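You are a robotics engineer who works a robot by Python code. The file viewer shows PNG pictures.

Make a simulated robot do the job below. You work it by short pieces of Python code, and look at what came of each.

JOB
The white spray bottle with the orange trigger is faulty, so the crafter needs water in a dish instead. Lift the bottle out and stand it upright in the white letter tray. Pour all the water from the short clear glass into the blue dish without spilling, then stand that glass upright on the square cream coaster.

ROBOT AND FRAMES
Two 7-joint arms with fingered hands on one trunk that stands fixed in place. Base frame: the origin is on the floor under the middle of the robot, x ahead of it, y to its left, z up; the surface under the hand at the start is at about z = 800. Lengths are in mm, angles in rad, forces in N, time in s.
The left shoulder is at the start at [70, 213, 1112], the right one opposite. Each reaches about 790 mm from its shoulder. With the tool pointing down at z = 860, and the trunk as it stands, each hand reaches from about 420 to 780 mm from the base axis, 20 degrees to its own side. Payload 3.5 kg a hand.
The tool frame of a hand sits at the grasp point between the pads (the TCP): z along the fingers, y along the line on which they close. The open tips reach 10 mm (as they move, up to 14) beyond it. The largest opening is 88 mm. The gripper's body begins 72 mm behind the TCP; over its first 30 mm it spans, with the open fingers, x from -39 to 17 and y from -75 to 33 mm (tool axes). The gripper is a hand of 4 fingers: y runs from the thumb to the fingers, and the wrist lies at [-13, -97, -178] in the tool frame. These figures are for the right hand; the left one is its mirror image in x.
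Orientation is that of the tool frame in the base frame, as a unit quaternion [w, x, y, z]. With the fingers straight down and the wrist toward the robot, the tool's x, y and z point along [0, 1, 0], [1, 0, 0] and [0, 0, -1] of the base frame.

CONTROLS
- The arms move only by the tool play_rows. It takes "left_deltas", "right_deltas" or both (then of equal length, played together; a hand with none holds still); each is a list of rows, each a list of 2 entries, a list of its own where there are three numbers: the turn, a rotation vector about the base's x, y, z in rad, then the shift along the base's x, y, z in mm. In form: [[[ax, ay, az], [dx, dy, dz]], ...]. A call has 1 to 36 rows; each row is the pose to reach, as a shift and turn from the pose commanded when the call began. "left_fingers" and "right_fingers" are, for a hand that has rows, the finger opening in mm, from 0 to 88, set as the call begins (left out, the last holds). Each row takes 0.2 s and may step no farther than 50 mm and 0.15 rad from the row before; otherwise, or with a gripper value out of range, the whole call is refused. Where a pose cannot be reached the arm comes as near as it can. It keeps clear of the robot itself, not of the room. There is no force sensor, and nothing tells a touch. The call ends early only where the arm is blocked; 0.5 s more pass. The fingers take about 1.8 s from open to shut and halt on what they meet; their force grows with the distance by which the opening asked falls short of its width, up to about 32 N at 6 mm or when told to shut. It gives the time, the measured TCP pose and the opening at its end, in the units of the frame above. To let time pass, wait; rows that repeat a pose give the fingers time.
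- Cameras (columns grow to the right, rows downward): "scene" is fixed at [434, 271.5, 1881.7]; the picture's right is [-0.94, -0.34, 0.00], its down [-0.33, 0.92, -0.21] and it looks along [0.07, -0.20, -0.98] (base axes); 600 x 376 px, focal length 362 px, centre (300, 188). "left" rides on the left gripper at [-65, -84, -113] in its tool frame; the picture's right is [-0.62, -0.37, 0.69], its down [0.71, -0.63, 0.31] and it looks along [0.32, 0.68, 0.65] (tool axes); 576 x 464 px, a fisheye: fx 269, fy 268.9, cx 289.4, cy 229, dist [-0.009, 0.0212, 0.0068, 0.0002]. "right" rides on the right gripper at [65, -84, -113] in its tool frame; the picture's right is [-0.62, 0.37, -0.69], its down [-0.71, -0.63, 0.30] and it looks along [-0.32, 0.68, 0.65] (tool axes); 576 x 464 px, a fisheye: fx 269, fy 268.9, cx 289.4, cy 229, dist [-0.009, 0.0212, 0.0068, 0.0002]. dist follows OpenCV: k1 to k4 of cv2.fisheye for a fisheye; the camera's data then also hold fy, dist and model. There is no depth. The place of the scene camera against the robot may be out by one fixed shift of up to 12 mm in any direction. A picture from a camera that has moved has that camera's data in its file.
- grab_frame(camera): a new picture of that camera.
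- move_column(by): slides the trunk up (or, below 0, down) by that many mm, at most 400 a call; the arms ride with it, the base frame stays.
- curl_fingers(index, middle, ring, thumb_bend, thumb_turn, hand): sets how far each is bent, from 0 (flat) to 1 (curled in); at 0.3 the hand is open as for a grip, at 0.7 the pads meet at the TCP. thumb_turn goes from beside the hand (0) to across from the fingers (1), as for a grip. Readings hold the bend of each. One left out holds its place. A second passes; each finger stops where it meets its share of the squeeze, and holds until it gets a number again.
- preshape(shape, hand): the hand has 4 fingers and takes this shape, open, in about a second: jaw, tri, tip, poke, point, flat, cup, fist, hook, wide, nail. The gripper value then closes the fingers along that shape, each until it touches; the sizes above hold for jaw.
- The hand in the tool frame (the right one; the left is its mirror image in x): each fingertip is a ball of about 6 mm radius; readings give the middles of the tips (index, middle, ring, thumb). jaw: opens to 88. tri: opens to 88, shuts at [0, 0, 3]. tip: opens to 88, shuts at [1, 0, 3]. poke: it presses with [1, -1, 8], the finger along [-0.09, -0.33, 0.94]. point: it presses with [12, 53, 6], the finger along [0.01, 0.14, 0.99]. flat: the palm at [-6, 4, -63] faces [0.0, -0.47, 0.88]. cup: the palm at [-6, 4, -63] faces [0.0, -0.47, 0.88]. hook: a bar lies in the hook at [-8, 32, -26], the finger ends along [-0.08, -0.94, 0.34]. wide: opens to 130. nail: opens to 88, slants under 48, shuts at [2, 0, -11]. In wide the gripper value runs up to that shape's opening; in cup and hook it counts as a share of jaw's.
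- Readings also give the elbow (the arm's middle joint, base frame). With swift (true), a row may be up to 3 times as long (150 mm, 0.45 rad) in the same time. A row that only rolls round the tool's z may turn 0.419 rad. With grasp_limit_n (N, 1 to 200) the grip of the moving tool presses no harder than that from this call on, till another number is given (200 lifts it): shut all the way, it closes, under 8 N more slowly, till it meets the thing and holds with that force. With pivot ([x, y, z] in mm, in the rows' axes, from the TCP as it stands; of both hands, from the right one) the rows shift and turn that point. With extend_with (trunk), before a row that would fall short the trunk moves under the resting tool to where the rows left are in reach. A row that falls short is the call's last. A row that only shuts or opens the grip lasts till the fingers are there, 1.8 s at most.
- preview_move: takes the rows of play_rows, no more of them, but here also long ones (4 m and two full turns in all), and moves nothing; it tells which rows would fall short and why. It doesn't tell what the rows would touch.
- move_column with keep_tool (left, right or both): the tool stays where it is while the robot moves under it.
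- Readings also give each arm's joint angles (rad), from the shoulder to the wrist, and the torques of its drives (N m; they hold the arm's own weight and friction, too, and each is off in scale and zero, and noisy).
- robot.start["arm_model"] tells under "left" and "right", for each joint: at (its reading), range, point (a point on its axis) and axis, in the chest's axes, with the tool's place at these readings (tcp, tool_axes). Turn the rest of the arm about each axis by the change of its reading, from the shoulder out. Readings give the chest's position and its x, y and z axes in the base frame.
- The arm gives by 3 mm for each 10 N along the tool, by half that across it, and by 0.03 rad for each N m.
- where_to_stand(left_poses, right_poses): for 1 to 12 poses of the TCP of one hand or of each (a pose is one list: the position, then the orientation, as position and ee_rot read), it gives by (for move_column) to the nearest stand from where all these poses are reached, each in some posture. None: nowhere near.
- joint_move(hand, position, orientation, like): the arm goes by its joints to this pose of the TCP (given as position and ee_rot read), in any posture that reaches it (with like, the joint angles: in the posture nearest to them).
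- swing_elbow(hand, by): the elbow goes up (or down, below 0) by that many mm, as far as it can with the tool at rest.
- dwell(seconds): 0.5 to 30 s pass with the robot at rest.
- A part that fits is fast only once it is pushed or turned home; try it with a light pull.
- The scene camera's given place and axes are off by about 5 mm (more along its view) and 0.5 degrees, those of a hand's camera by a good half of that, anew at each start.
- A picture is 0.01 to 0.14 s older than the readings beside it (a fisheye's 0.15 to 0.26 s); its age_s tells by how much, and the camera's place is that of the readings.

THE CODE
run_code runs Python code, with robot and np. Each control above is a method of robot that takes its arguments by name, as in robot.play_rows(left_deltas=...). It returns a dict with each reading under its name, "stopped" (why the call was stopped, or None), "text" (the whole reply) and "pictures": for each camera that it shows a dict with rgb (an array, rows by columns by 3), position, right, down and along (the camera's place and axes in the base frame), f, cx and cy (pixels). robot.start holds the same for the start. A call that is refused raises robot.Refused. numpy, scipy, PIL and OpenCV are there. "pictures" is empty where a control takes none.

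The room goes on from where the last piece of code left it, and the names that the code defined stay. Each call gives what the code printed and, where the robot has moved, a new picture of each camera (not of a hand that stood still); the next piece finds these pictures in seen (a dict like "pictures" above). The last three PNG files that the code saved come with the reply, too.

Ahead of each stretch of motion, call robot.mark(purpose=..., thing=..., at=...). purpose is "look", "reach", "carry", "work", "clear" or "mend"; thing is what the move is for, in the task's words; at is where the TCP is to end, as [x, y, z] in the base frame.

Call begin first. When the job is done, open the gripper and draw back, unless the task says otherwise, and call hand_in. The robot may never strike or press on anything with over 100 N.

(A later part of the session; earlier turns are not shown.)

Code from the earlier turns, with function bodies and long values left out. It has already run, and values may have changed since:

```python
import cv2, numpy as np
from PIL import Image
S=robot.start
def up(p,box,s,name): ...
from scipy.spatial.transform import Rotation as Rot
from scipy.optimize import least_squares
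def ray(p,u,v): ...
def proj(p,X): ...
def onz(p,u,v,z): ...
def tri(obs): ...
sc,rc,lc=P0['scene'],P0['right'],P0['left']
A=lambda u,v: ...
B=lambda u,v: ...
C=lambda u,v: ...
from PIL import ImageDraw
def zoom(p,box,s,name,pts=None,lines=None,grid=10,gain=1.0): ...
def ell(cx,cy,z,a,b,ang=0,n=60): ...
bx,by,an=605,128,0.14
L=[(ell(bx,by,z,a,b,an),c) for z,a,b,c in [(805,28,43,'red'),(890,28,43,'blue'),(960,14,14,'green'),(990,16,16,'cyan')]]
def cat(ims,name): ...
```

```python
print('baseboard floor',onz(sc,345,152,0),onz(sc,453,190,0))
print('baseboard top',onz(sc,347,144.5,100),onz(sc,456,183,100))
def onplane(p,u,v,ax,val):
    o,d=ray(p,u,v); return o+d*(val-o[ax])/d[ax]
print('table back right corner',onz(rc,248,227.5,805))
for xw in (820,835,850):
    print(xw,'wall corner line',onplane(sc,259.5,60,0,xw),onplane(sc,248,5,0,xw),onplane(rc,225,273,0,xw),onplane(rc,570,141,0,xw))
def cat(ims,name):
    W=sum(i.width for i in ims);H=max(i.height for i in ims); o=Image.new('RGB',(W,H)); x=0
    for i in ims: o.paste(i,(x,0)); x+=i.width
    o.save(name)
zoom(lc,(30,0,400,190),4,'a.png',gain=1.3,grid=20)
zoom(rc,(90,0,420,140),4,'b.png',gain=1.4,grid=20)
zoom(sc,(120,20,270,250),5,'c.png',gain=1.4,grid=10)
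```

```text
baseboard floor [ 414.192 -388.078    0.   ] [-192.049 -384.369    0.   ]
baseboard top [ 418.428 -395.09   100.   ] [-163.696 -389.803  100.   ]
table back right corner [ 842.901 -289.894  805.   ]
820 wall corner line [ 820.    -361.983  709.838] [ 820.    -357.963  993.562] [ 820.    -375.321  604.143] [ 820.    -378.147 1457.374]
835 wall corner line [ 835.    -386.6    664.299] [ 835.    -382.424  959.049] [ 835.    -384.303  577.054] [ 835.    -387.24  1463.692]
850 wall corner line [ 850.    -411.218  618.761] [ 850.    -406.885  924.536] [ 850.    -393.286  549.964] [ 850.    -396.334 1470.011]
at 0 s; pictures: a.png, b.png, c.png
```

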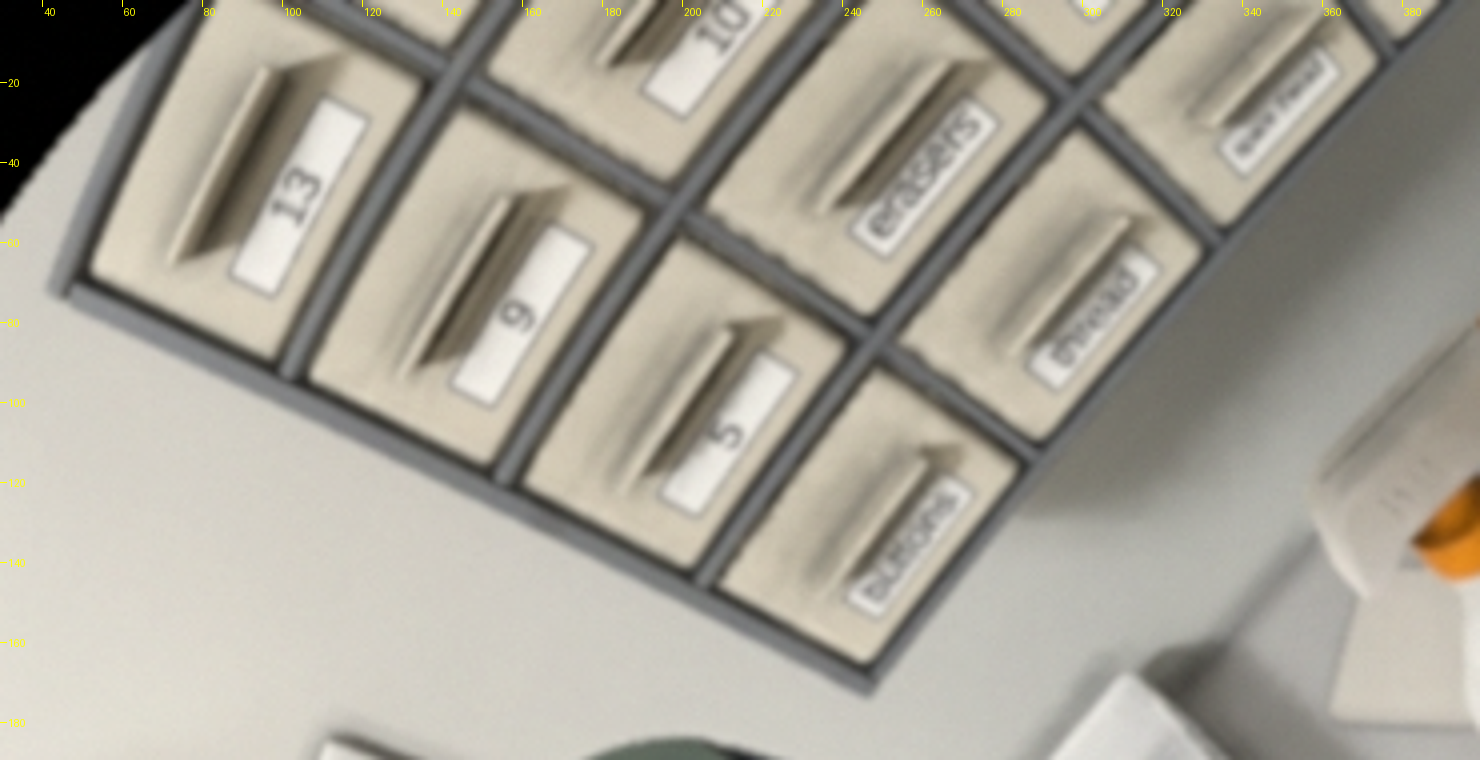

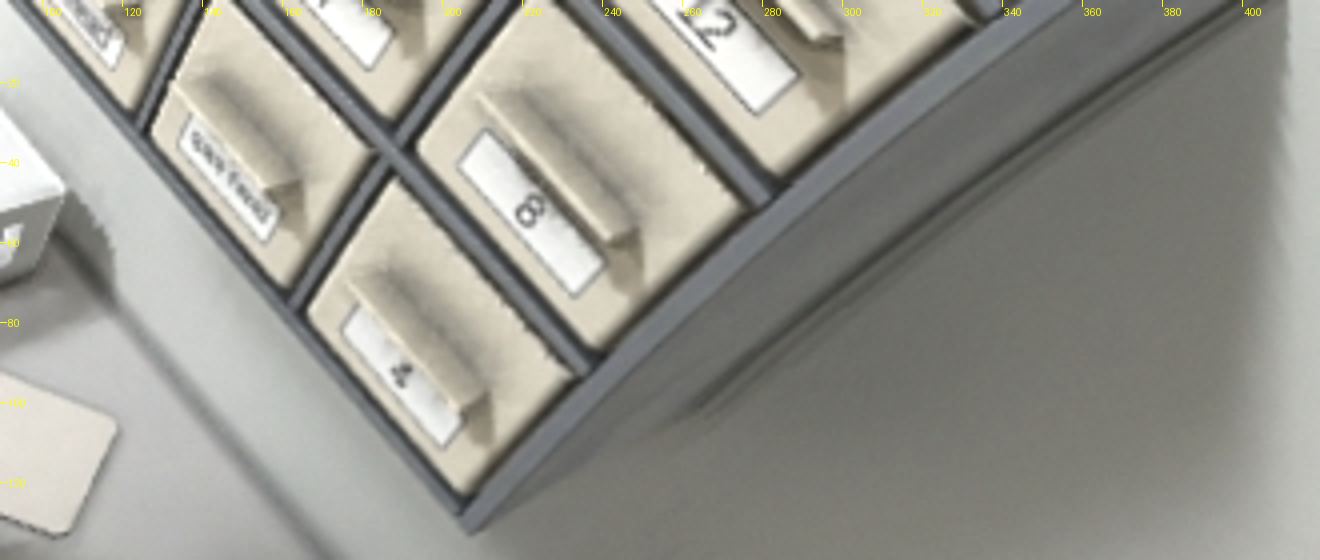

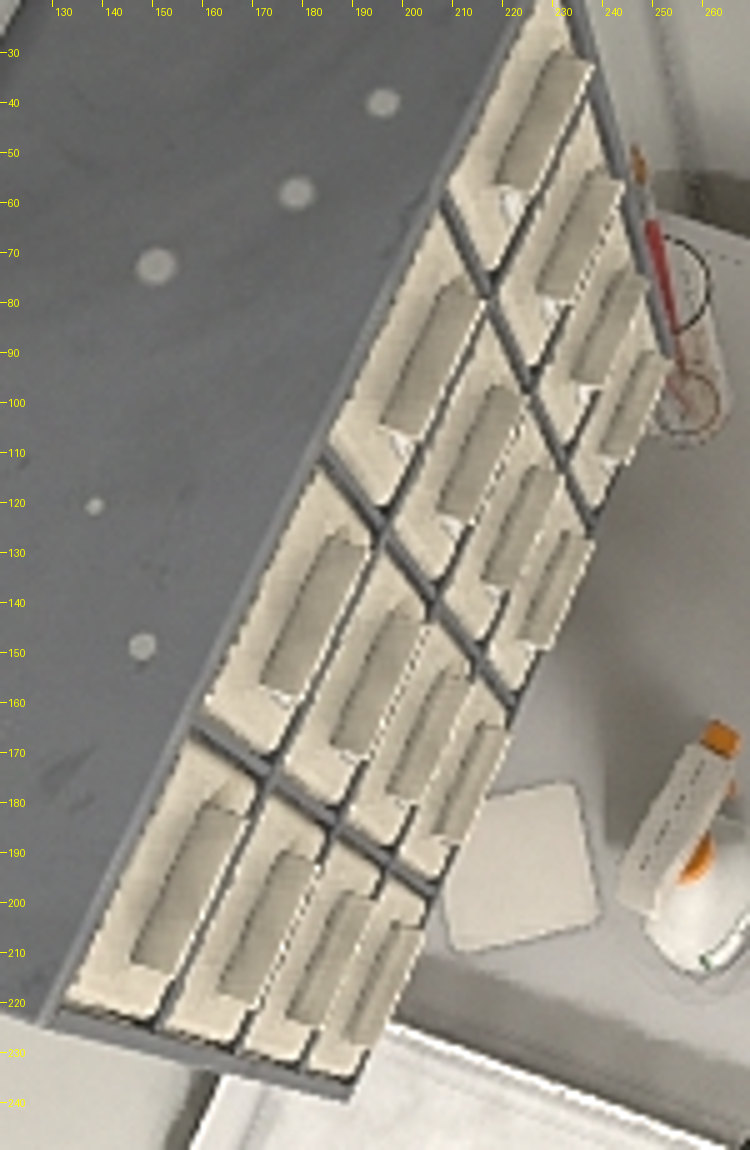

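```python
a_=lambda u,v:('l',30+u/4-.5,0+v/4-.5)
b_=lambda u,v:('r',90+u/4-.5,0+v/4-.5)
c_=lambda u,v:('s',120+u/5-.5,20+v/5-.5)
corr=[
 [a_(447,73),c_(270,773)],[a_(679,203),c_(334,824)],[a_(872,340),c_(387,861)],[a_(1032,459),c_(435,893)],
 [a_(1072,97),c_(479,662)],[a_(1217,244),c_(514,709)],
 [a_(1391,54),c_(594,528),b_(296,307)],[b_(389,146),c_(564,466)],
 [a_(1217,244),b_(138,132)],
 [a_(870,692),c_(350,1101)],
 [('s',210,210.5),('r',85.5,90.5),('l',360.5,180)],[('s',240,203),('r',68,120)],[('s',234,175),('r',105.5,135)],
 [('s',260.2,171.5),('r',68.5,71.5),('l',398,81)],[('s',247.8,193.5),('r',52.7,42.5),('l',359.5,120)],
 [('r',49.5,144.5),('l',445.5,164.5)],[('s',260,211),('l',413,192)],[('r',63.5,108),('l',423,119.5)],
 [('s',305.9,147.6),('r',85,239.3),('l',527.3,116)],[('s',315.1,85.0),('r',180.8,292.8)],
 [('s',362.2,99.5),('r',143.5,377.5)],[('r',105.8,46.2),('l',312.2,167.8)],[('s',252,349.7),('l',300.2,380.2)],
]
cams0={'s':sc,'r':rc,'l':lc}
def adj(p,x):
    q=dict(p); R=Rot.from_rotvec(x[3:6]).as_matrix()
    q['position']=np.array(p['position'])+x[:3]
    for k in('right','down','along'): q[k]=R@np.array(p[k])
    return q
X0=np.array([tri([(cams0[c],u,v) for c,u,v in o])[0] for o in corr])
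def res(x):
    cs={k:adj(cams0[k],x[6*i:6*i+6]) for i,k in enumerate('srl')}
    X=x[18:].reshape(-1,3); r=[]
    for o,Xi in zip(corr,X):
        for c,u,v in o: r+=list((proj(cs[c],Xi)[0]-[u,v])/0.5)
    r+=list(x[0:3]/7)+list(x[3:6]/0.006)
    for i in (1,2): r+=list(x[6*i:6*i+3]/2)+list(x[6*i+3:6*i+6]/0.004)
    return np.array(r)
sol=least_squares(res,np.r_[np.zeros(18),X0.ravel()],x_scale=np.r_[np.tile([1,1,1,.002,.002,.002],3),np.ones(X0.size)],loss='soft_l1')
print(sol.x[:18].reshape(3,6)*[1,1,1,57.3,57.3,57.3]); print(np.c_[sol.x[18:].reshape(-1,3)]); print(np.abs(res(sol.x)).max(),np.std(res(sol.x)))
cs={k:adj(cams0[k],sol.x[6*i:6*i+6]) for i,k in enumerate('srl')}
s2,r2,l2=cs['s'],cs['r'],cs['l']
print('handle tips',tri([(l2,*a_(1012,352)[1:]),(s2,*c_(461,843)[1:])]),tri([(l2,*a_(1127,219)[1:]),(s2,*c_(509,729)[1:])]))
```

```text
[[ 1.634 -3.452 -2.246  0.198 -0.07   0.04 ]
 [-1.42  -0.285  2.019 -0.258  0.104  0.075]
 [ 1.198  0.555 -1.593  0.245 -0.047  0.013]]
[[ 695.259  198.965 1273.722]
 [ 696.634  197.389 1198.36 ]
 [ 696.274  199.013 1125.949]
 [ 692.656  199.63  1058.285]
 [ 693.441  102.425 1127.528]
 [ 692.973  103.545 1057.289]
 [ 694.764    5.199 1056.49 ]
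 [ 693.572    6.579 1126.705]
 [ 694.628  102.548 1055.714]
 [ 693.641  298.525 1052.002]
 [ 748.49   209.076  803.306]
 [ 670.683  156.393  805.843]
 [ 720.506   82.31   802.078]
 [ 604.379   87.141 1026.703]
 [ 614.891  151.16  1022.369]
 [ 587.715   96.938  861.049]
 [ 596.755  164.243  864.064]
 [ 604.483   87.282  952.608]
 [ 541.684  -67.33   832.207]
 [ 575.87  -240.195  893.198]
 [ 431.972 -301.218  783.194]
 [ 816.772  258.402  869.575]
 [ 483.495  513.358  859.058]]
2.6348394569197353 0.7147060505107691
handle tips (array([ 679.913,  176.873, 1093.607]), [[0.1, -0.2], [-0.1, 0.1]]) (array([ 680.537,  121.347, 1092.792]), [[0.4, -0.4], [-0.2, 0.3]])
at 0 s; pictures: none, as the robot has not moved
```

```python
def cat(ims,name):
    W=sum(i.width for i in ims);H=max(i.height for i in ims); o=Image.new('RGB',(W,H)); x=0
    for i in ims: o.paste(i,(x,0)); x+=i.width
    o.save(name)
def zm(p,box,s,pts=None,lines=None,grid=10,gain=1.0):
    im=Image.fromarray(np.clip(p['rgb'].astype(float)*gain,0,255).astype('uint8')).crop(box); im=im.resize((im.width*s,im.height*s),Image.BICUBIC)
    d=ImageDraw.Draw(im)
    if grid:
        for u in range((box[0]//grid+1)*grid,box[2],grid):
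            x=(u-box[0]+.5)*s; d.line([x,0,x,6],fill=(255,255,0)); d.text((x+2,6),str(u),fill=(255,255,0))
        for v in range((box[1]//grid+1)*grid,box[3],grid):
            y=(v-box[1]+.5)*s; d.line([0,y,6,y],fill=(255,255,0)); d.text((8,y-5),str(v),fill=(255,255,0))
    f=lambda q:((q[0]-box[0]+.5)*s,(q[1]-box[1]+.5)*s)
    if lines:
        for L,c in lines: d.line([f(q) for q in proj(p,L)],fill=c,width=1)
    if pts is not None:
        for q in proj(p,pts):
            x,y=f(q); d.ellipse([x-3,y-3,x+3,y+3],outline=(255,0,0))
    return im
def RQ(q): return Rot.from_quat([q[1],q[2],q[3],q[0]])
def QW(R):
    q=R.as_quat(); return [float(q[3]),float(q[0]),float(q[1]),float(q[2])]
def tips(r,h): return np.array(r[h+'_position'])+RQ(r[h+'_ee_rot']).apply(r[h+'_fingertips'])
TT=np.r_[tips(S,'left'),tips(S,'right')]
cat([zm(sc,(340,85,375,115),12,gain=1.3),zm(rc,(125,355,165,385),12,gain=1.3),zm(sc,(305,10,375,60),8,pts=TT,gain=1.4)],'a.png')
cat([zm(sc,(125,210,320,360),5,pts=TT,gain=1.1),zm(lc,(270,330,370,405),6,pts=TT,gain=1.2)],'b.png')
cat([zm(rc,(200,180,380,380),4,pts=TT,gain=1.3),zm(lc,(200,180,380,380),4,pts=TT,gain=1.3)],'c.png')
```

```text
at 0 s; pictures: a.png, b.png, c.png
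```

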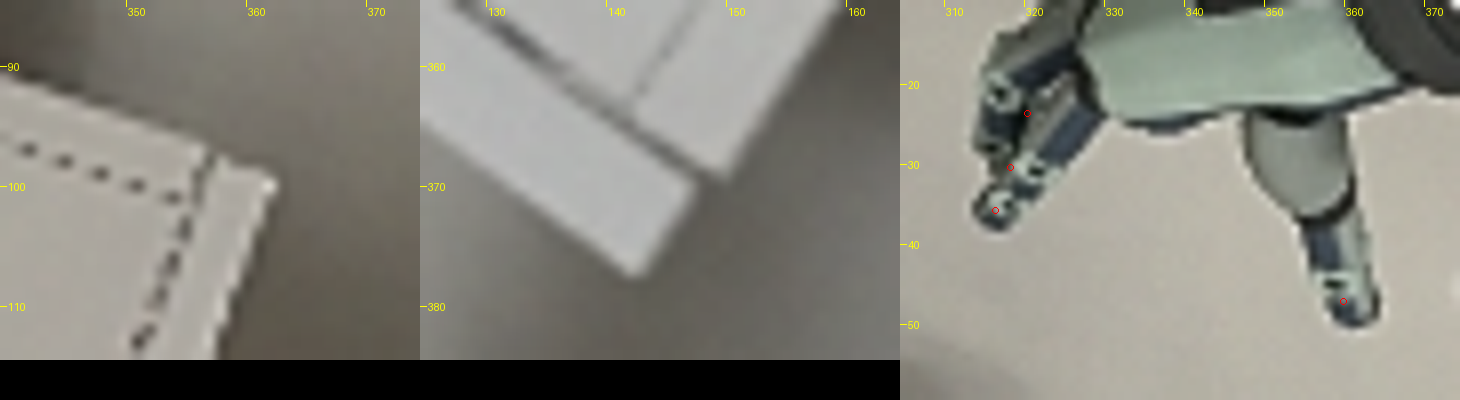

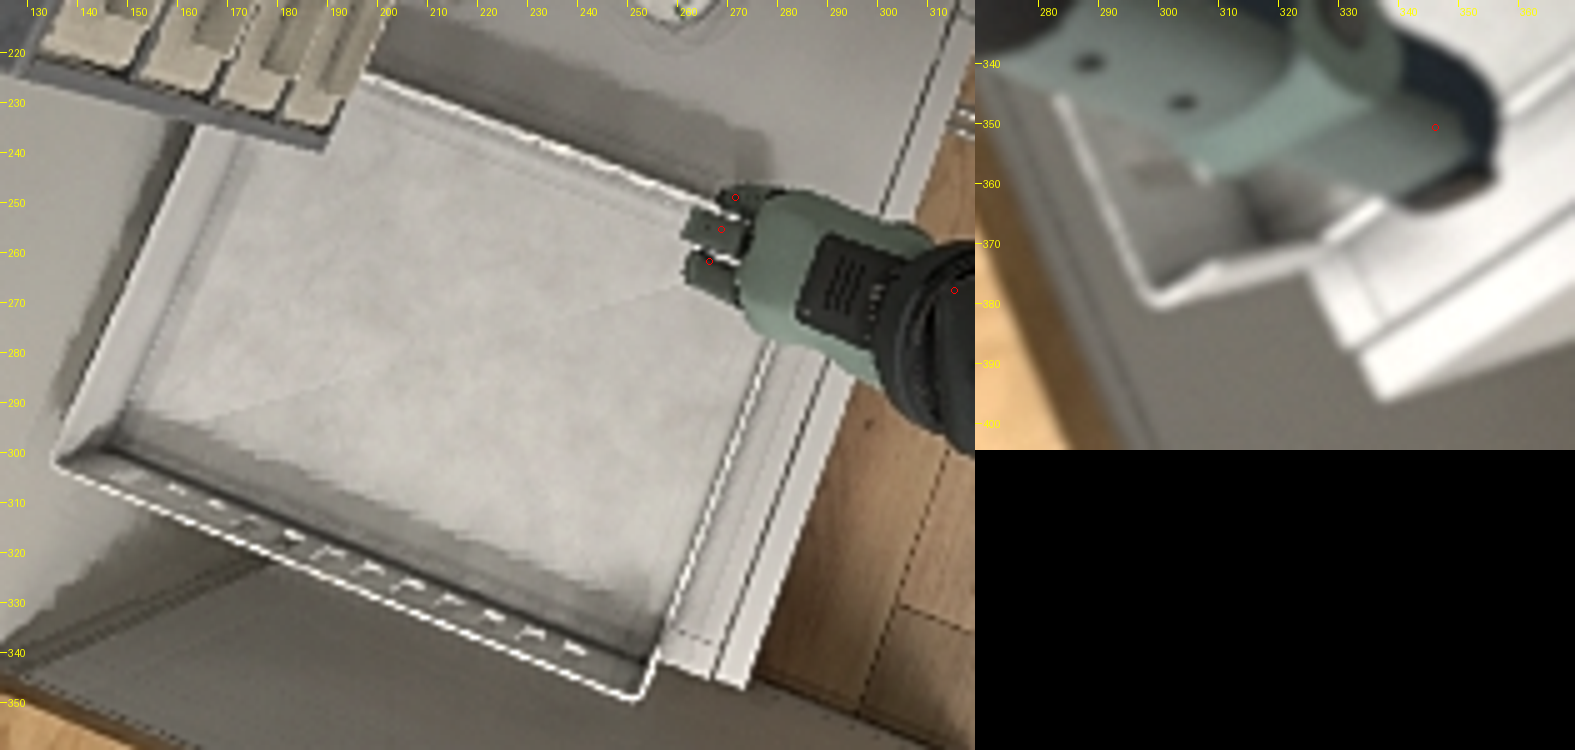

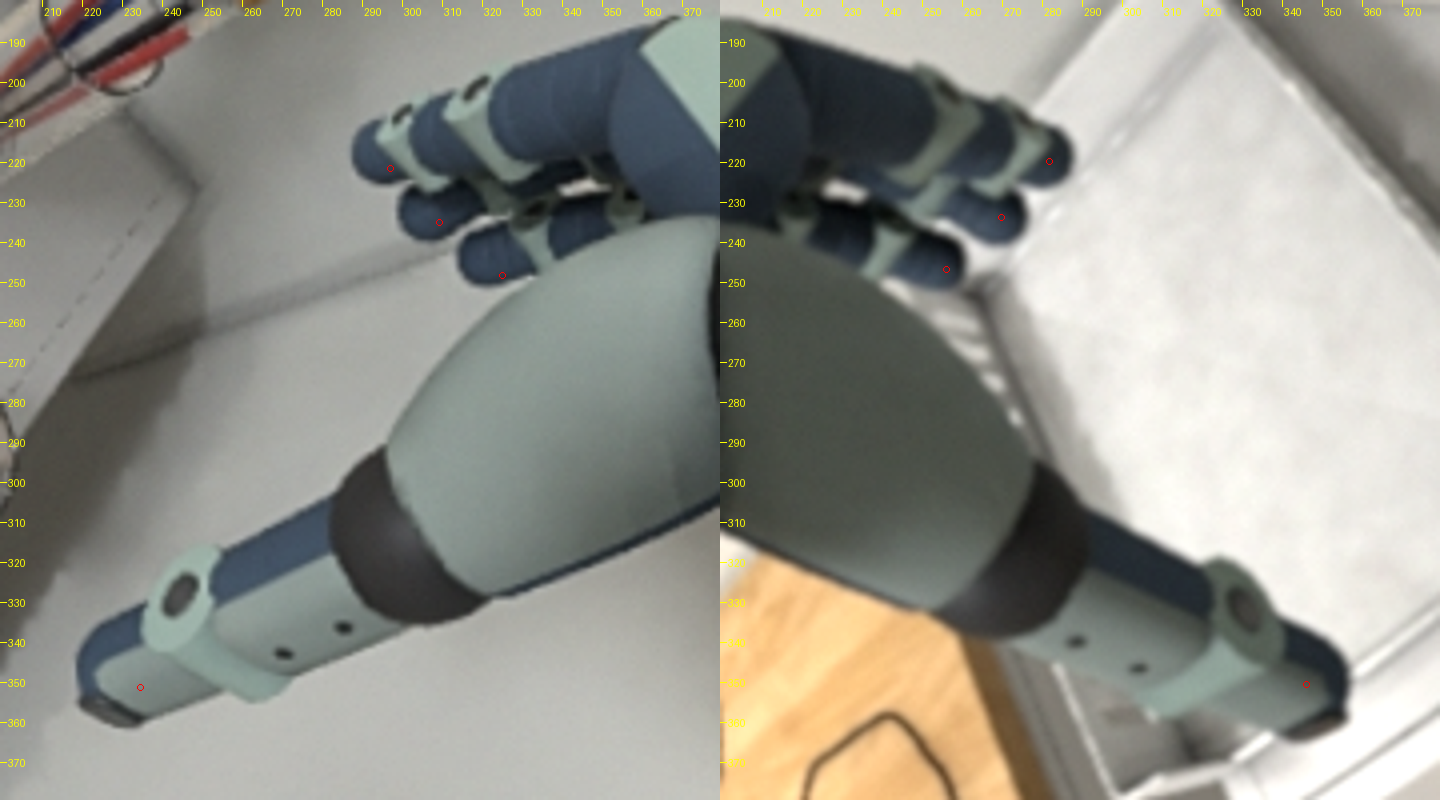

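```python
corr=corr[:20]+[[('r',105.8,46.2),('l',312.2,167.8)],[('s',252,349.7),('l',300.2,380.2)],
 [('s',357,97.3),('r',150,369.5)],[('s',355.2,101.5),('r',141.8,364.3)],[('s',267,345.6),('l',331.5,388.5)],[('s',273.6,347.6),('l',337.7,396.8)],[('s',362.6,99.3),('r',142.6,377.9)]]
X0=np.array([tri([(cams0[c],u,v) for c,u,v in o])[0] for o in corr])
def res(x):
    cs={k:adj(cams0[k],x[6*i:6*i+6]) for i,k in enumerate('srl')}
    X=x[18:].reshape(-1,3); r=[]
    for o,Xi in zip(corr,X):
        for c,u,v in o: r+=list((proj(cs[c],Xi)[0]-[u,v])/0.5)
    r+=list(x[0:3]/7)+list(x[3:6]/0.006)
    for i in (1,2): r+=list(x[6*i:6*i+3]/2)+list(x[6*i+3:6*i+6]/0.004)
    zt=X[22:25,2]; r+=list((zt-zt.mean())/0.5)+[(zt.mean()-800)/4]+list((X[10:13,2]-zt.mean()-3.5)/1)+[(X[25,2]-X[26,2])/.5,(X[20,2]-X[21,2])/1]
    r+=list((X[:10,0]-X[:10,0].mean())/1.5)
    r+=list((proj(cs['s'],TT[4])[0]-[316.4,35.5])/1.)
    return np.array(r)
sol=least_squares(res,np.r_[np.zeros(18),X0.ravel()],x_scale=np.r_[np.tile([1,1,1,.002,.002,.002],3),np.ones(X0.size)],loss='soft_l1')
print(sol.x[:18].reshape(3,6)*[1,1,1,57.3,57.3,57.3]); print(np.c_[sol.x[18:].reshape(-1,3)][10:]); print(np.abs(res(sol.x)).max(),np.std(res(sol.x)))
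cs={k:adj(cams0[k],sol.x[6*i:6*i+6]) for i,k in enumerate('srl')}
s2,r2,l2=cs['s'],cs['r'],cs['l']
def fitcirc(obs,x0,fixz=None,fixxy=None):
    def r(x):
        out=[]
        z=x[2] if fixz is None else fixz
        c=x[:2] if fixxy is None else np.array(fixxy)
        for p,pts in obs:
            for u,v in pts:
                q=onz(p,u,v,z); out.append(np.hypot(*(q[:2]-c))-x[3])
        return np.array(out)
    s=least_squares(r,x0); return s.x,np.std(s.fun)
gs=lambda L:[(290+u/12-.5,62+v/12-.5) for u,v in L]
gr=lambda L:[(140+(u-600)/10-.5,258+v/10-.5) for u,v in L]
print('glass rim',fitcirc([(s2,gs([(150,285),(310,135),(465,280),(305,428),(200,385),(420,380),(195,180),(420,178)])),(r2,gr([(792,340),(1000,115),(1237,360),(1030,593),(860,175),(1165,190),(860,520),(1175,530)]))],[572,-235,905,39]))
ds=lambda L:[(280+u/9-.5,122+v/9-.5) for u,v in L]
dr=lambda L:[(45+(u-495)/7-.5,198+v/7-.5) for u,v in L]
dl=lambda L:[(488+(u-1055)/7-.5,82+v/7-.5) for u,v in L]
print('dish rim outer',fitcirc([(s2,ds([(79,235),(238,80),(399,235),(238,390)])),(r2,dr([(564,280),(775,65),(994,295),(785,521)])),(l2,dl([(1108,225),(1320,57),(1560,255),(1335,428)]))],[540,-67,840,52]))
for z in (860,865,870): print(z,'tray',onz(s2,135.3,302.3,z),onz(s2,252,349.7,z),onz(l2,312.2,167.8,z),onz(l2,425,294,z))
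for z in (800,805,810,820): print(z,'tray floor',onz(s2,146.5,299,z),onz(s2,254,341.5,z),onz(l2,265,251,z))
```

```text
[[-0.961 -2.841 -2.922  0.123 -0.19   0.072]
 [-2.294 -0.213  1.478 -0.256  0.11  -0.042]
 [ 0.494  0.084 -1.035  0.304  0.048  0.029]]
[[ 747.921  208.655  803.145]
 [ 670.986  156.52   803.618]
 [ 719.221   81.177  803.275]
 [ 603.834   86.716 1026.352]
 [ 614.458  150.786 1021.929]
 [ 587.19    96.738  860.23 ]
 [ 596.525  163.925  862.517]
 [ 604.008   86.971  952.049]
 [ 540.859  -67.632  831.768]
 [ 575.092 -240.63   892.247]
 [ 819.983  259.275  864.453]
 [ 481.522  510.509  864.019]
 [ 450.135 -297.39   799.846]
 [ 449.43  -279.876  799.853]
 [ 450.632  502.989  799.907]
 [ 430.972  501.504  797.038]
 [ 429.585 -295.881  797.043]]
2.9166483743537412 0.7223728528736302
glass rim (array([ 575.876, -241.717,  893.007,   38.807]), np.float64(0.656776112685805))
dish rim outer (array([541.602, -67.594, 835.142,  54.12 ]), np.float64(0.6487978123125683))
860 tray [822.123 510.242 860.   ] [482.147 512.474 860.   ] [824.971 259.221 860.   ] [468.911 253.646 860.   ]
865 tray [820.214 509.057 865.   ] [481.906 511.277 865.   ] [818.779 258.38  865.   ] [467.565 252.881 865.   ]
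870 tray [818.304 507.871 870.   ] [481.665 510.08  870.   ] [812.586 257.538 870.   ] [466.219 252.115 870.   ]
800 tray floor [818.822 505.221 800.   ] [487.706 505.063 800.   ] [831.575 505.253 800.   ]
805 tray floor [817.034 504.124 805.   ] [487.452 503.967 805.   ] [826.175 501.651 805.   ]
810 tray floor [815.246 503.028 810.   ] [487.199 502.872 810.   ] [820.775 498.049 810.   ]
820 tray floor [811.67  500.835 820.   ] [486.692 500.68  820.   ] [809.974 490.845 820.   ]
at 0 s; pictures: none, as the robot has not moved
```

```python
G=(575.9,-241.7)
print('water',fitcirc([(s2,gs([(180,358),(240,290),(310,265),(375,288),(425,362)])),(r2,gr([(880,197),(985,228),(1055,300),(1080,400),(1050,500),(960,572)]))],[575,-241,840,33],fixxy=G))
print('inner floor',fitcirc([(s2,gs([(215,390),(250,355),(300,340),(350,355),(388,392)])),(r2,gr([(830,257),(900,267),(965,318),(995,400),(975,480),(905,538)]))],[575,-241,810,30],fixxy=G))
print('base',fitcirc([(s2,gs([(300,563),(230,545),(380,540)])),(r2,gr([(680,380),(700,470),(690,310),(750,540)]))],[575,-241,800,33],fixz=800,fixxy=G))
L=[(ell(*G,z,r,r),c) for z,r,c in [(800,34,'red'),(893,38.8,'blue'),(835,33,'green')]]
cat([zm(s2,(290,62,340,118),12,lines=L,gain=1.4),zm(r2,(140,258,215,328),10,lines=L,gain=1.6),zm(l2,(520,20,576,90),8,lines=L,gain=1.6)],'a.png')
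bx,by,an=609.5,127,-0.15
L=[(ell(bx,by,z,a,b,an),c) for z,a,b,c in [(800,26,42,'red'),(880,27,43,'blue'),(950,13,13,'green'),(964,16,16,'cyan'),(981,16,16,'cyan')]]
def hb(pts): 
    c,s=np.cos(an),np.sin(an); pts=np.array(pts,float)
    return np.c_[bx+c*pts[:,0]-s*pts[:,1],by+s*pts[:,0]+c*pts[:,1],pts[:,2]]
for sx in (-12,12): L.append((hb([[sx,-42,995],[sx,-42,1022],[sx,28,1022],[sx,28,992],[sx,-42,995]]),'magenta'))
cat([zm(s2,(235,155,285,225),10,lines=L,gain=1.2),zm(r2,(25,30,90,175),7,lines=L,gain=1.4),zm(l2,(350,65,460,215),7,lines=L,gain=1.3)],'b.png')
```

```text
water (array([575.   , 805.613, 837.86 ,  33.089]), np.float64(0.8117798451081428))
inner floor (array([  575.   , -3308.786,   810.988,    26.378]), np.float64(0.5381272941332043))
base (array([ 575.   , -241.   ,  800.   ,   33.135]), np.float64(0.8913420019685017))
at 0 s; pictures: a.png, b.png
```

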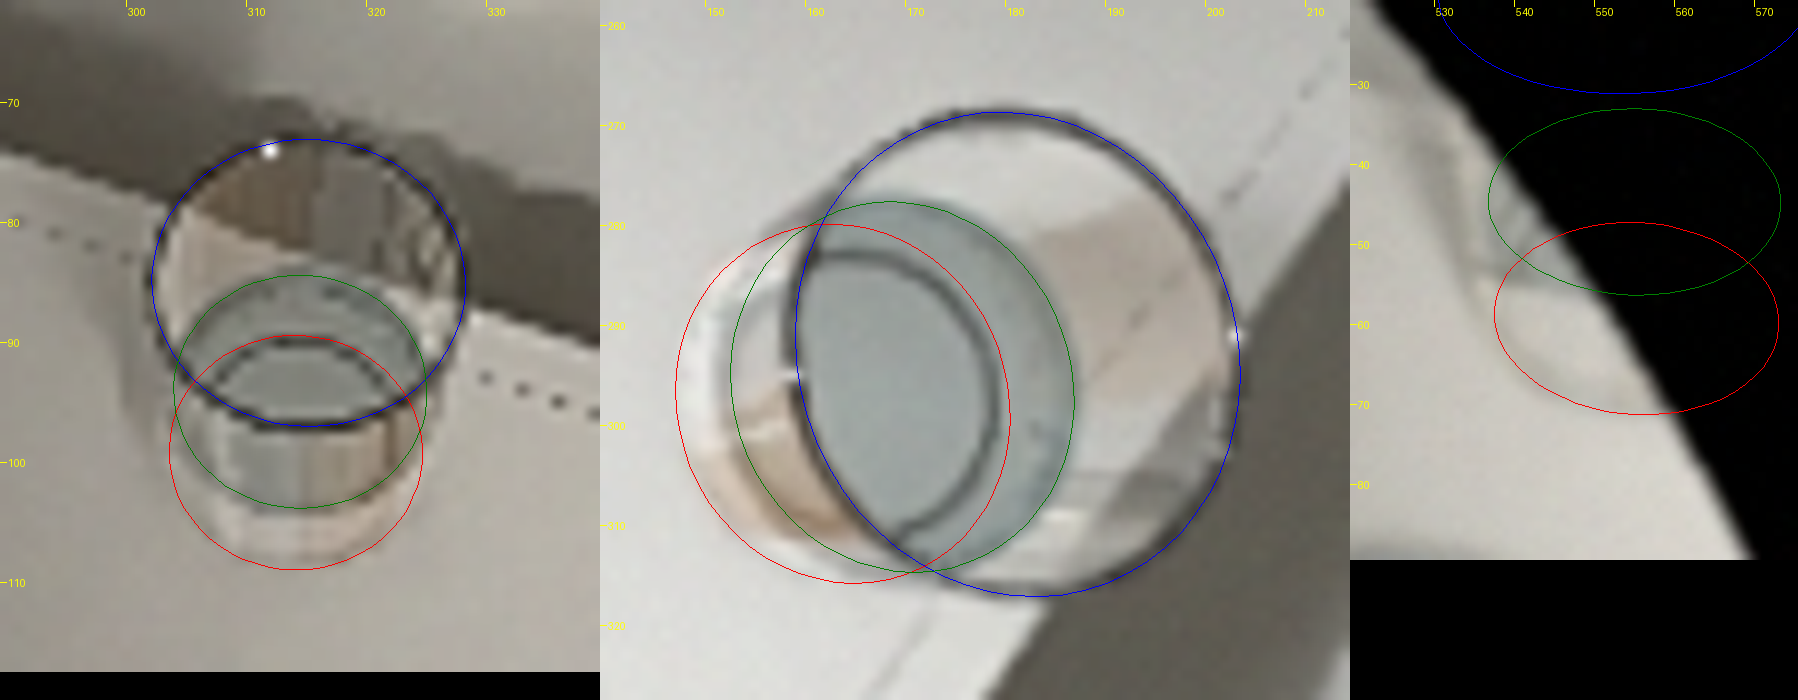

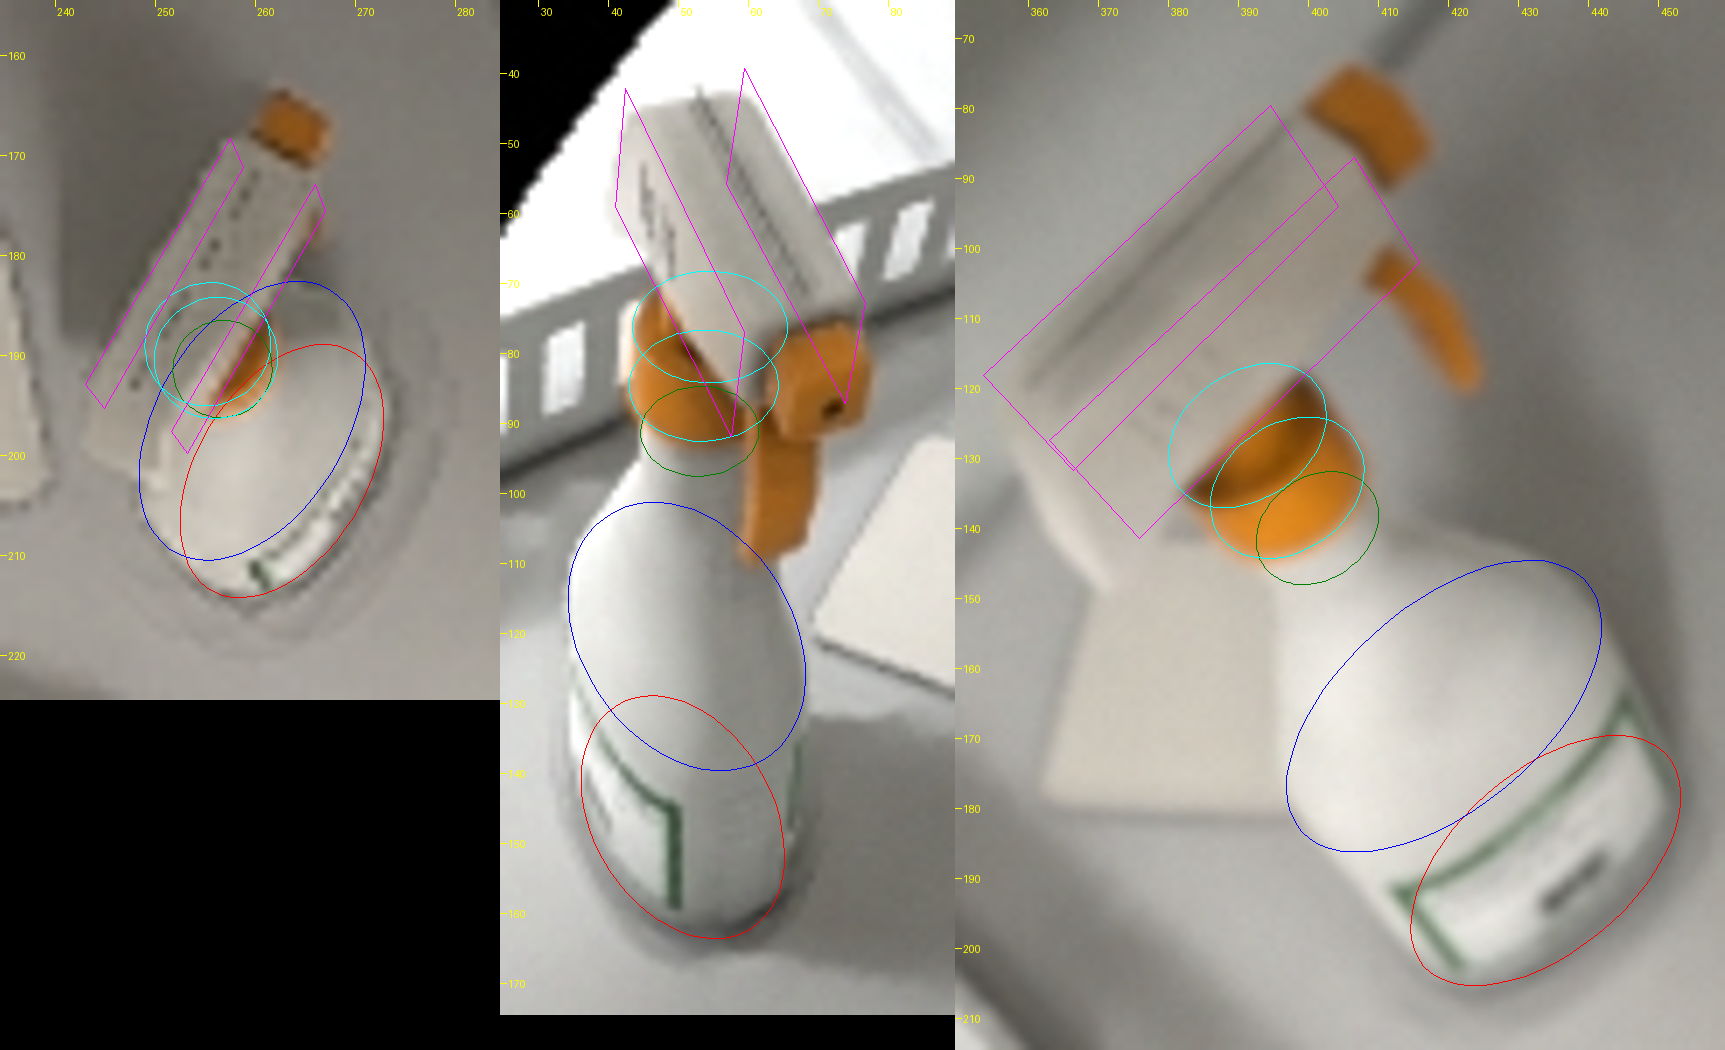

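```python
AM=S['arm_model']
def fk(h,q,chest=None):
    m=AM[h]; R=np.eye(3); t=np.zeros(3); pts=[];axs=[]
    for i in range(7):
        p=np.array(m['point'][i]); a=np.array(m['axis'][i]); a=a/np.linalg.norm(a)
        pts.append(R@p+t); axs.append(R@a)
        Ri=Rot.from_rotvec(a*(q[i]-m['at'][i])).as_matrix()
        t=R@(p-Ri@p)+t; R=R@Ri
    T=R@np.array(m['tcp'])+t; Rt=R@np.array(m['tool_axes']).T
    c=np.array(S['chest position']) if chest is None else np.array([2.2,0,chest]); Cx=np.array(S['chest axes']).T
    return Cx@T+c,Cx@Rt,np.array(pts)@Cx.T+c,np.array(axs)@Cx.T
for h in('left','right'): print(fk(h,S[h+'_joint angles'])[:3:2])
def ik(h,P,R,q0,chest=None,elbow=None,w=1.0):
    rg=np.array(AM[h]['range']); q0=np.clip(np.array(q0,float),rg[:,0]+.021,rg[:,1]-.021)
    def r(q):
        T,Rt,pts,_=fk(h,q,chest)
        e=list(T-P)+list(200*Rot.from_matrix(Rt@R.as_matrix().T).as_rotvec())+list(w*(q-q0))
        if elbow is not None: e+=[0.05*(pts[3][elbow[0]]-elbow[1])]
        return e
    s=least_squares(r,q0,bounds=(rg[:,0]+.02,rg[:,1]-.02))
    T,Rt,pts,_=fk(h,s.x,chest)
    return s.x,np.linalg.norm(s.fun[:6]),pts
Rdown=Rot.from_matrix(np.array([[0,1,0],[1,0,0],[0,0,-1.]]).T)
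def Rz(a): return Rot.from_rotvec([0,0,a])
def side(h,head,pitch):
    # tool z at heading 'head' (deg), pitched down by 'pitch' (deg) about the closing line
    hd,p=np.radians(head),np.radians(pitch)
    z=np.array([np.cos(hd)*np.cos(p),np.sin(hd)*np.cos(p),-np.sin(p)])
    y=np.array([np.sin(hd),-np.cos(hd),0])*(1 if h=='right' else -1)
    return Rot.from_matrix(np.array([np.cross(y,z),y,z]).T)
def delta(P0_,R0_,P,R): return [(R*R0_.inv()).as_rotvec().tolist(),(np.array(P)-np.array(P0_)).tolist()]
Rb=Rz(-0.15)*Rdown
PL=np.array(S['left_position']);RL=RQ(S['left_ee_rot'])
r=robot.preview_move(left_deltas=[delta(PL,RL,p,Rb) for p in ([600,130,1065],[609.5,127,1005],[600,127,1090],[590,380,1090],[590,380,1008])])
print(r)
```

```text
(array([ 450.547,  260.199, 1115.309]), array([[  69.601,  144.8  , 1111.666],
       [  69.601,  212.3  , 1111.632],
       [  90.319,  282.651, 1161.312],
       [ 160.135,  431.688, 1289.482],
       [ 299.523,  264.557, 1340.495],
       [ 353.4  ,  272.795, 1292.944],
       [ 386.589,  272.845, 1249.159]]))
(array([ 517.104, -213.121, 1182.122]), array([[  69.6  , -146.   , 1111.611],
       [  69.601, -213.5  , 1111.645],
       [  84.363, -241.161, 1194.478],
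       [ 145.578, -294.817, 1386.441],
       [ 353.123, -211.951, 1382.982],
       [ 420.143, -225.885, 1359.868],
       [ 453.286, -225.867, 1315.949]]))
{'stopped': None, 'text': 'every row is in reach\nleft fingertips at the last pose, as now bent (base frame): [[636.0, 367.0, 1007.0], [639.0, 381.0, 1006.0], [641.0, 395.0, 1009.0], [539.0, 387.0, 1008.0]]', 'every row is in reach': '', 'left fingertips at the last pose, as now bent (base frame)': [[636.0, 367.0, 1007.0], [639.0, 381.0, 1006.0], [641.0, 395.0, 1009.0], [539.0, 387.0, 1008.0]], 'pictures': {}}
at 0 s; pictures: scene
```

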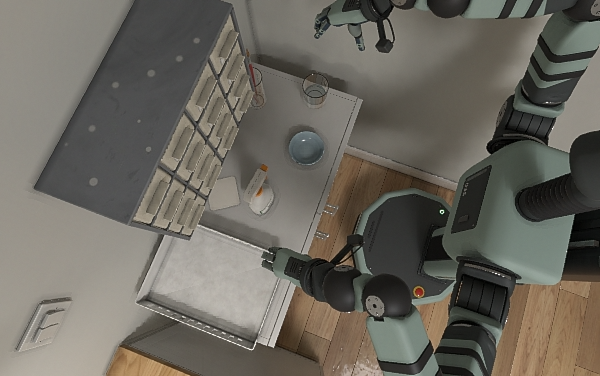

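```python
rng=np.random.default_rng(0)
def allik(h,P,R,chest,n=14):
    rg=np.array(AM[h]['range']); out=[]
    for i in range(n):
        q0=rng.uniform(rg[:,0],rg[:,1])
        q,e,pts=ik(h,np.array(P,float),R,q0,chest,w=0.01)
        if e<1.0: out.append((q,pts))
    return out
Gp=np.array([576,-241.5,857]); Cp=np.array([734,145,861])
import time; t=time.time()
for h,P,heads in (('left',Gp,(-80,-65,-50,-35)),('left',Cp,(-50,-30,-10)),('right',Gp,(0,20,37)),('right',Cp,(50,70))):
    for hd in heads:
        for ch in (1111,960):
            o=allik(h,P,side(h,hd,22),ch,8)
            print(h,P,hd,ch,len(o), '' if not o else ('elbow range',np.min([p[3] for q,p in o],0).round(),np.max([p[3] for q,p in o],0).round(),'wrist',o[0][1][5].round()))
print(time.time()-t)
```

```text
left [ 576.  -241.5  857. ] -80 1111 6 ('elbow range', array([279., 145., 911.]), array([ 354.,  166., 1059.]), 'wrist', array([451., -91., 912.]))
left [ 576.  -241.5  857. ] -80 960 3 ('elbow range', array([303.,  87., 814.]), array([ 351.,  180., 1094.]), 'wrist', array([451., -91., 912.]))
left [ 576.  -241.5  857. ] -65 1111 7 ('elbow range', array([246.,  83., 898.]), array([ 345.,  131., 1098.]), 'wrist', array([ 417., -129.,  912.]))
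left [ 576.  -241.5  857. ] -65 960 4 ('elbow range', array([311., 127., 811.]), array([360., 156., 944.]), 'wrist', array([ 417., -129.,  912.]))
left [ 576.  -241.5  857. ] -50 1111 3 ('elbow range', array([306.,  78., 974.]), array([ 325.,   97., 1043.]), 'wrist', array([ 393., -174.,  912.]))
left [ 576.  -241.5  857. ] -50 960 5 ('elbow range', array([324.,  76., 855.]), array([341., 116., 993.]), 'wrist', array([ 393., -174.,  912.]))
left [ 576.  -241.5  857. ] -35 1111 0 
left [ 576.  -241.5  857. ] -35 960 0 
left [734 145 861] -50 1111 7 ('elbow range', array([273., 119., 916.]), array([ 362.,  353., 1137.]), 'wrist', array([551., 213., 916.]))
left [734 145 861] -50 960 3 ('elbow range', array([313., 174., 940.]), array([ 328.,  381., 1101.]), 'wrist', array([551., 213., 916.]))
left [734 145 861] -30 1111 3 ('elbow range', array([299., 253., 950.]), array([ 363.,  314., 1124.]), 'wrist', array([539., 146., 916.]))
left [734 145 861] -30 960 5 ('elbow range', array([313., 166., 822.]), array([ 337.,  337., 1109.]), 'wrist', array([539., 146., 916.]))
left [734 145 861] -10 1111 4 ('elbow range', array([325., 102., 966.]), array([ 345.,  267., 1098.]), 'wrist', array([550.,  79., 916.]))
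left [734 145 861] -10 960 3 ('elbow range', array([343., 231., 851.]), array([ 363.,  255., 1010.]), 'wrist', array([550.,  79., 916.]))
right [ 576.  -241.5  857. ] 0 1111 3 ('elbow range', array([ 284., -393., 1013.]), array([ 346., -315., 1074.]), 'wrist', array([ 406., -145.,  912.]))
right [ 576.  -241.5  857. ] 0 960 6 ('elbow range', array([ 274., -409.,  861.]), array([ 307., -391.,  973.]), 'wrist', array([ 406., -145.,  912.]))
right [ 576.  -241.5  857. ] 20 1111 7 ('elbow range', array([ 184., -414.,  894.]), array([ 360., -242., 1165.]), 'wrist', array([ 383., -208.,  912.]))
right [ 576.  -241.5  857. ] 20 960 3 ('elbow range', array([ 214., -432.,  821.]), array([ 293., -341., 1108.]), 'wrist', array([ 384., -208.,  912.]))
right [ 576.  -241.5  857. ] 37 1111 6 ('elbow range', array([ 144., -462.,  840.]), array([ 354., -119., 1197.]), 'wrist', array([ 382., -267.,  912.]))
right [ 576.  -241.5  857. ] 37 960 5 ('elbow range', array([ 198., -480.,  986.]), array([ 288., -119., 1137.]), 'wrist', array([ 382., -266.,  912.]))
right [734 145 861] 50 1111 0 
right [734 145 861] 50 960 5 ('elbow range', array([ 333., -136.,  893.]), array([ 355.,  -86., 1010.]), 'wrist', array([551.,  77., 916.]))
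right [734 145 861] 70 1111 0 
right [734 145 861] 70 960 3 ('elbow range', array([ 343., -166.,  894.]), array([ 358., -115., 1019.]), 'wrist', array([585.,  19., 916.]))
163.09993958473206
at 0 s; pictures: none, as the robot has not moved
```

```python
DISH=np.array([541.6,-67.6,835.]); GH=93.; RR=39.
def glass_in_tool(Pg,Rg,base):
    return Rg.inv().apply(np.array(base,float)-Pg),Rg.inv().apply([0,0,1.])
Rg=side('left',-62,22); 
hz=np.array([np.cos(np.radians(-62)),np.sin(np.radians(-62)),0])
Pg=np.array([576,-241.5,858.])+hz*8
gb,gu=glass_in_tool(Pg,Rg,[576,-241.5,800])
def pourpose(R0,tilt,lip,pdir):
    d=np.array([np.cos(np.radians(pdir)),np.sin(np.radians(pdir)),0]); ax=np.cross([0,0,1.],d)
    Rt=Rot.from_rotvec(ax*np.radians(tilt)); R=Rt*R0
    liptool=gb+gu*GH+R0.inv().apply(d*RR)
    return np.array(lip)-R.apply(liptool),R
R0=side('left',-50,22)
for pdir in(-100,-110):
  d=np.array([np.cos(np.radians(pdir)),np.sin(np.radians(pdir)),0])
  seq=[([600,130,1055],Rb),([609.5,127,1006],Rb),([600,127,1090],Rb),([620,385,1090],Rb),([620,385,1008],Rb),([600,370,1075],Rb),
   ([540,60,1020],side('left',-75,55)),(Pg-Rg.apply([0,0,85])+[0,0,15],Rg),(Pg,Rg),(Pg+[0,0,65],Rg)]
  for t,z in((0,955),(30,905),(55,872),(90,855),(115,855),(60,880),(0,955)):
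    seq.append(pourpose(R0,t,np.r_[DISH[:2],z]-d*15,pdir))
  Rc=side('left',-32,22); Pc=np.array([734,145,804.])-Rc.apply(gb)
  seq+=[(Pc+[0,0,30],Rc),(Pc,Rc),(Pc-Rc.apply([0,0,120]),Rc)]
  r=robot.preview_move(left_deltas=[delta(PL,RL,p,R) for p,R in seq]); print(pdir,r['text'])
for p,R in seq: print(np.round(p),'wrist',np.round(p+R.apply([13,-97,-178])),'cam',np.round(p+R.apply([-65,-84,-113])))
```

```text
-100 every row is in reach
left fingertips at the last pose, as now bent (base frame): [[674.0, 239.0, 912.0], [671.0, 242.0, 899.0], [664.0, 246.0, 887.0], [619.0, 156.0, 907.0]]
-110 every row is in reach
left fingertips at the last pose, as now bent (base frame): [[674.0, 239.0, 912.0], [671.0, 242.0, 899.0], [664.0, 246.0, 887.0], [619.0, 156.0, 907.0]]
[ 600  130 1055] wrist [ 506.  157. 1233.] cam [ 507.   78. 1168.]
[ 610.  127. 1006.] wrist [ 516.  154. 1184.] cam [ 517.   75. 1119.]
[ 600  127 1090] wrist [ 506.  154. 1268.] cam [ 507.   75. 1203.]
[ 620  385 1090] wrist [ 526.  412. 1268.] cam [ 527.  333. 1203.]
[ 620  385 1008] wrist [ 526.  412. 1186.] cam [ 527.  333. 1121.]
[ 600  370 1075] wrist [ 506.  397. 1253.] cam [ 507.  318. 1188.]
[ 540   60 1020] wrist [ 417.  144. 1158.] cam [ 456.   49. 1150.]
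[ 543. -179.  905.] wrist [377. -74. 959.] cam [ 431. -147. 1007.]
[ 580. -249.  858.] wrist [ 414. -144.  913.] cam [ 468. -217.  961.]
[ 580. -249.  923.] wrist [ 414. -144.  978.] cam [ 468. -217. 1026.]
[565. -23. 920.] wrist [382.  45. 975.] cam [ 449.  -15. 1023.]
[570. -11. 892.] wrist [377.  31. 940.] cam [437. -47. 965.]
[570. -10. 881.] wrist [371.  15. 913.] cam [430. -68. 913.]
[565. -23. 890.] wrist [363.  -7. 891.] cam [425. -81. 857.]
[559. -40. 902.] wrist [358. -20. 879.] cam [427. -76. 829.]
[570. -11. 893.] wrist [370.  12. 921.] cam [429. -72. 916.]
[565. -23. 920.] wrist [382.  45. 975.] cam [ 449.  -15. 1023.]
[741. 141. 892.] wrist [545. 149. 947.] cam [628. 112. 995.]
[741. 141. 862.] wrist [545. 149. 917.] cam [628. 112. 965.]
[646. 200. 907.] wrist [451. 207. 962.] cam [ 534.  171. 1010.]
at 0 s; pictures: scene
```

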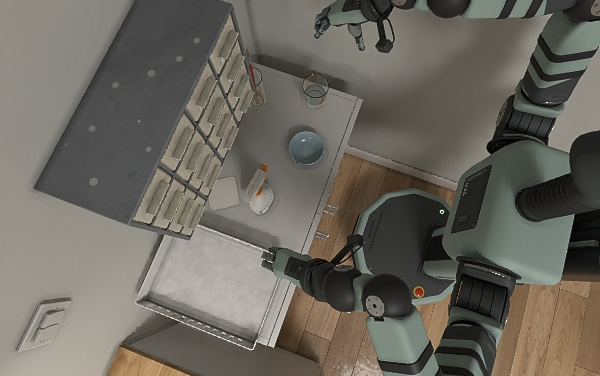

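```python
from scipy.interpolate import PchipInterpolator, CubicSpline
from scipy.spatial.transform import Slerp, RotationSpline
CMD={'P':PL.copy(),'R':RL}
LOG=[]
def path(wps,vmax=35,wmax=0.11,n=None,start=None,ease=0.25):
    P0_,R0_=(CMD['P'],CMD['R']) if start is None else start
    Ps=np.array([P0_]+[np.array(w[0],float) for w in wps]); Rs=[R0_]+[w[1] for w in wps]
    rv=np.array([(R*R0_.inv()).as_rotvec() for R in Rs])
    seg=np.maximum(np.linalg.norm(np.diff(Ps,axis=0),axis=1)/vmax,[(Rs[i+1]*Rs[i].inv()).magnitude()/wmax for i in range(len(wps))])
    s=np.r_[0,np.cumsum(seg)]
    f=PchipInterpolator(s,np.c_[Ps,rv])
    ss=np.linspace(0,s[-1],400); X=f(ss)
    ds=np.maximum(np.linalg.norm(np.diff(X[:,:3],axis=0),axis=1)/vmax,np.linalg.norm(np.diff(X[:,3:],axis=0),axis=1)/wmax)
    L=np.r_[0,np.cumsum(ds)]
    if n is None: n=max(2,int(np.ceil(L[-1]/(1-ease))))
    t=np.linspace(0,1,1001); v=np.minimum(1,np.minimum(t,1-t)/ease+0.04); u=np.r_[0,np.cumsum(v[1:]+v[:-1])]; u/=u[-1]
    uu=np.interp(np.arange(1,n+1)/n,t,u)
    Y=f(np.interp(uu*L[-1],L,ss))
    return [(y[:3],Rot.from_rotvec(y[3:])*R0_) for y in Y]
def rows(poses): return [delta(CMD['P'],CMD['R'],p,R) for p,R in poses]
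def show(r):
    print('stopped',r['stopped'],'t',r['time_s'])
    for k in ('position','ee_rot','grip_width','bend','fingertips','joint angles','joint torques','elbow'): print(' ',k,r['left_'+k])
    print('  chest',r['chest position'],' right',r['right_position'])
    print('  err',np.array(r['left_position'])-CMD['P'],np.degrees((RQ(r['left_ee_rot'])*CMD['R'].inv()).as_rotvec()))
def play(poses,**kw):
    r=robot.play_rows(left_deltas=rows(poses),**kw)
    if r['stopped'] is None: CMD['P'],CMD['R']=np.array(poses[-1][0],float),poses[-1][1]
    else: print(r['text'])
    LOG.append(r); show(r); return r
pre=np.array([607,126,1052.])
ps=path([([560,150,1095],Rz(-0.12)*Rdown),(pre,Rb)])
print(len(ps),robot.preview_move(left_deltas=rows(ps))['text'])
robot.mark(purpose='reach',thing='white spray bottle',at=[609,125,1006])
r=play(ps,left_fingers=58)
```

```text
9 every row is in reach
left fingertips at the last pose, as now bent (base frame): [[653.0, 113.0, 1051.0], [656.0, 127.0, 1050.0], [658.0, 141.0, 1053.0], [556.0, 133.0, 1052.0]]
stopped None t 2.3
  position [607.2, 126.1, 1051.1]
  ee_rot [0.001, 0.759, 0.652, 0.0]
  grip_width 58.4
  bend [0.44, 0.44, 0.44, 0.43, 0.99]
  fingertips [[-4.8, 35.1, 3.0], [8.8, 34.4, 2.9], [22.5, 34.5, -0.2], [-0.2, -36.1, 2.8]]
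  joint angles [2.295, 0.394, 1.018, 1.457, 0.976, -0.173, -0.604]
  joint torques [14.41, 0.03, 4.08, -3.58, -0.62, 0.26, 0.01]
  elbow [289.8, 302.0, 1287.3]
  chest [2.0, 0.9, 1111.7]  right [520.1, -213.0, 1182.0]
  err [ 0.2  0.1 -0.9] [-0.087 -0.075 -0.079]
at 2 s; pictures: scene, left
```

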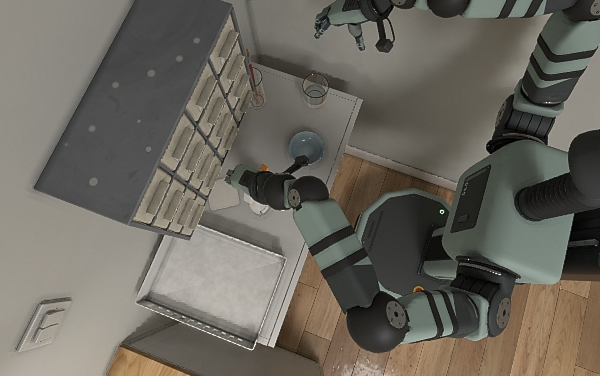

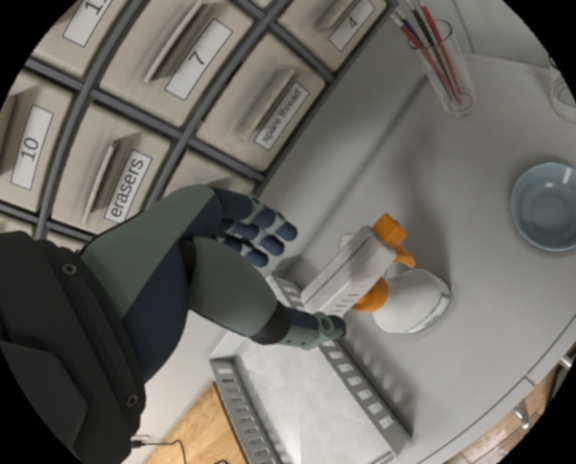

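```python
def corrcam(p,k):
    # apply the fitted mount correction (fixed in camera axes) to a new picture
    p0=cams0[k]; p1=cs[k]
    M0=np.array([p0['right'],p0['down'],p0['along']]).T; M1=np.array([p1['right'],p1['down'],p1['along']]).T
    dR=np.linalg.inv(M0)@M1; dt=np.linalg.inv(M0)@(np.array(p1['position'])-p0['position'])
    M=np.array([p['right'],p['down'],p['along']]).T; q=dict(p); N=M@dR
    q['position']=np.array(p['position'])+M@dt; q['right'],q['down'],q['along']=N.T
    return q
l3=corrcam(seen['left'],'l'); l3raw=seen['left']
L2=L+[(np.array([[603.8,86.7,1026.4],[614.5,150.8,1022]]),'yellow'),(ell(*DISH,54,54),'red')]
rr=robot.grab_frame(camera='right'); r3=corrcam(rr['pictures']['right'],'r')
cat([zm(l3,(270,190,470,350),5,lines=L2,pts=tips(r,'left'),gain=1.1),zm(r3,(10,0,130,175),5,lines=L2,pts=tips(r,'left'),gain=1.3)],'a.png')
```

```text
at 2 s; pictures: a.png
```

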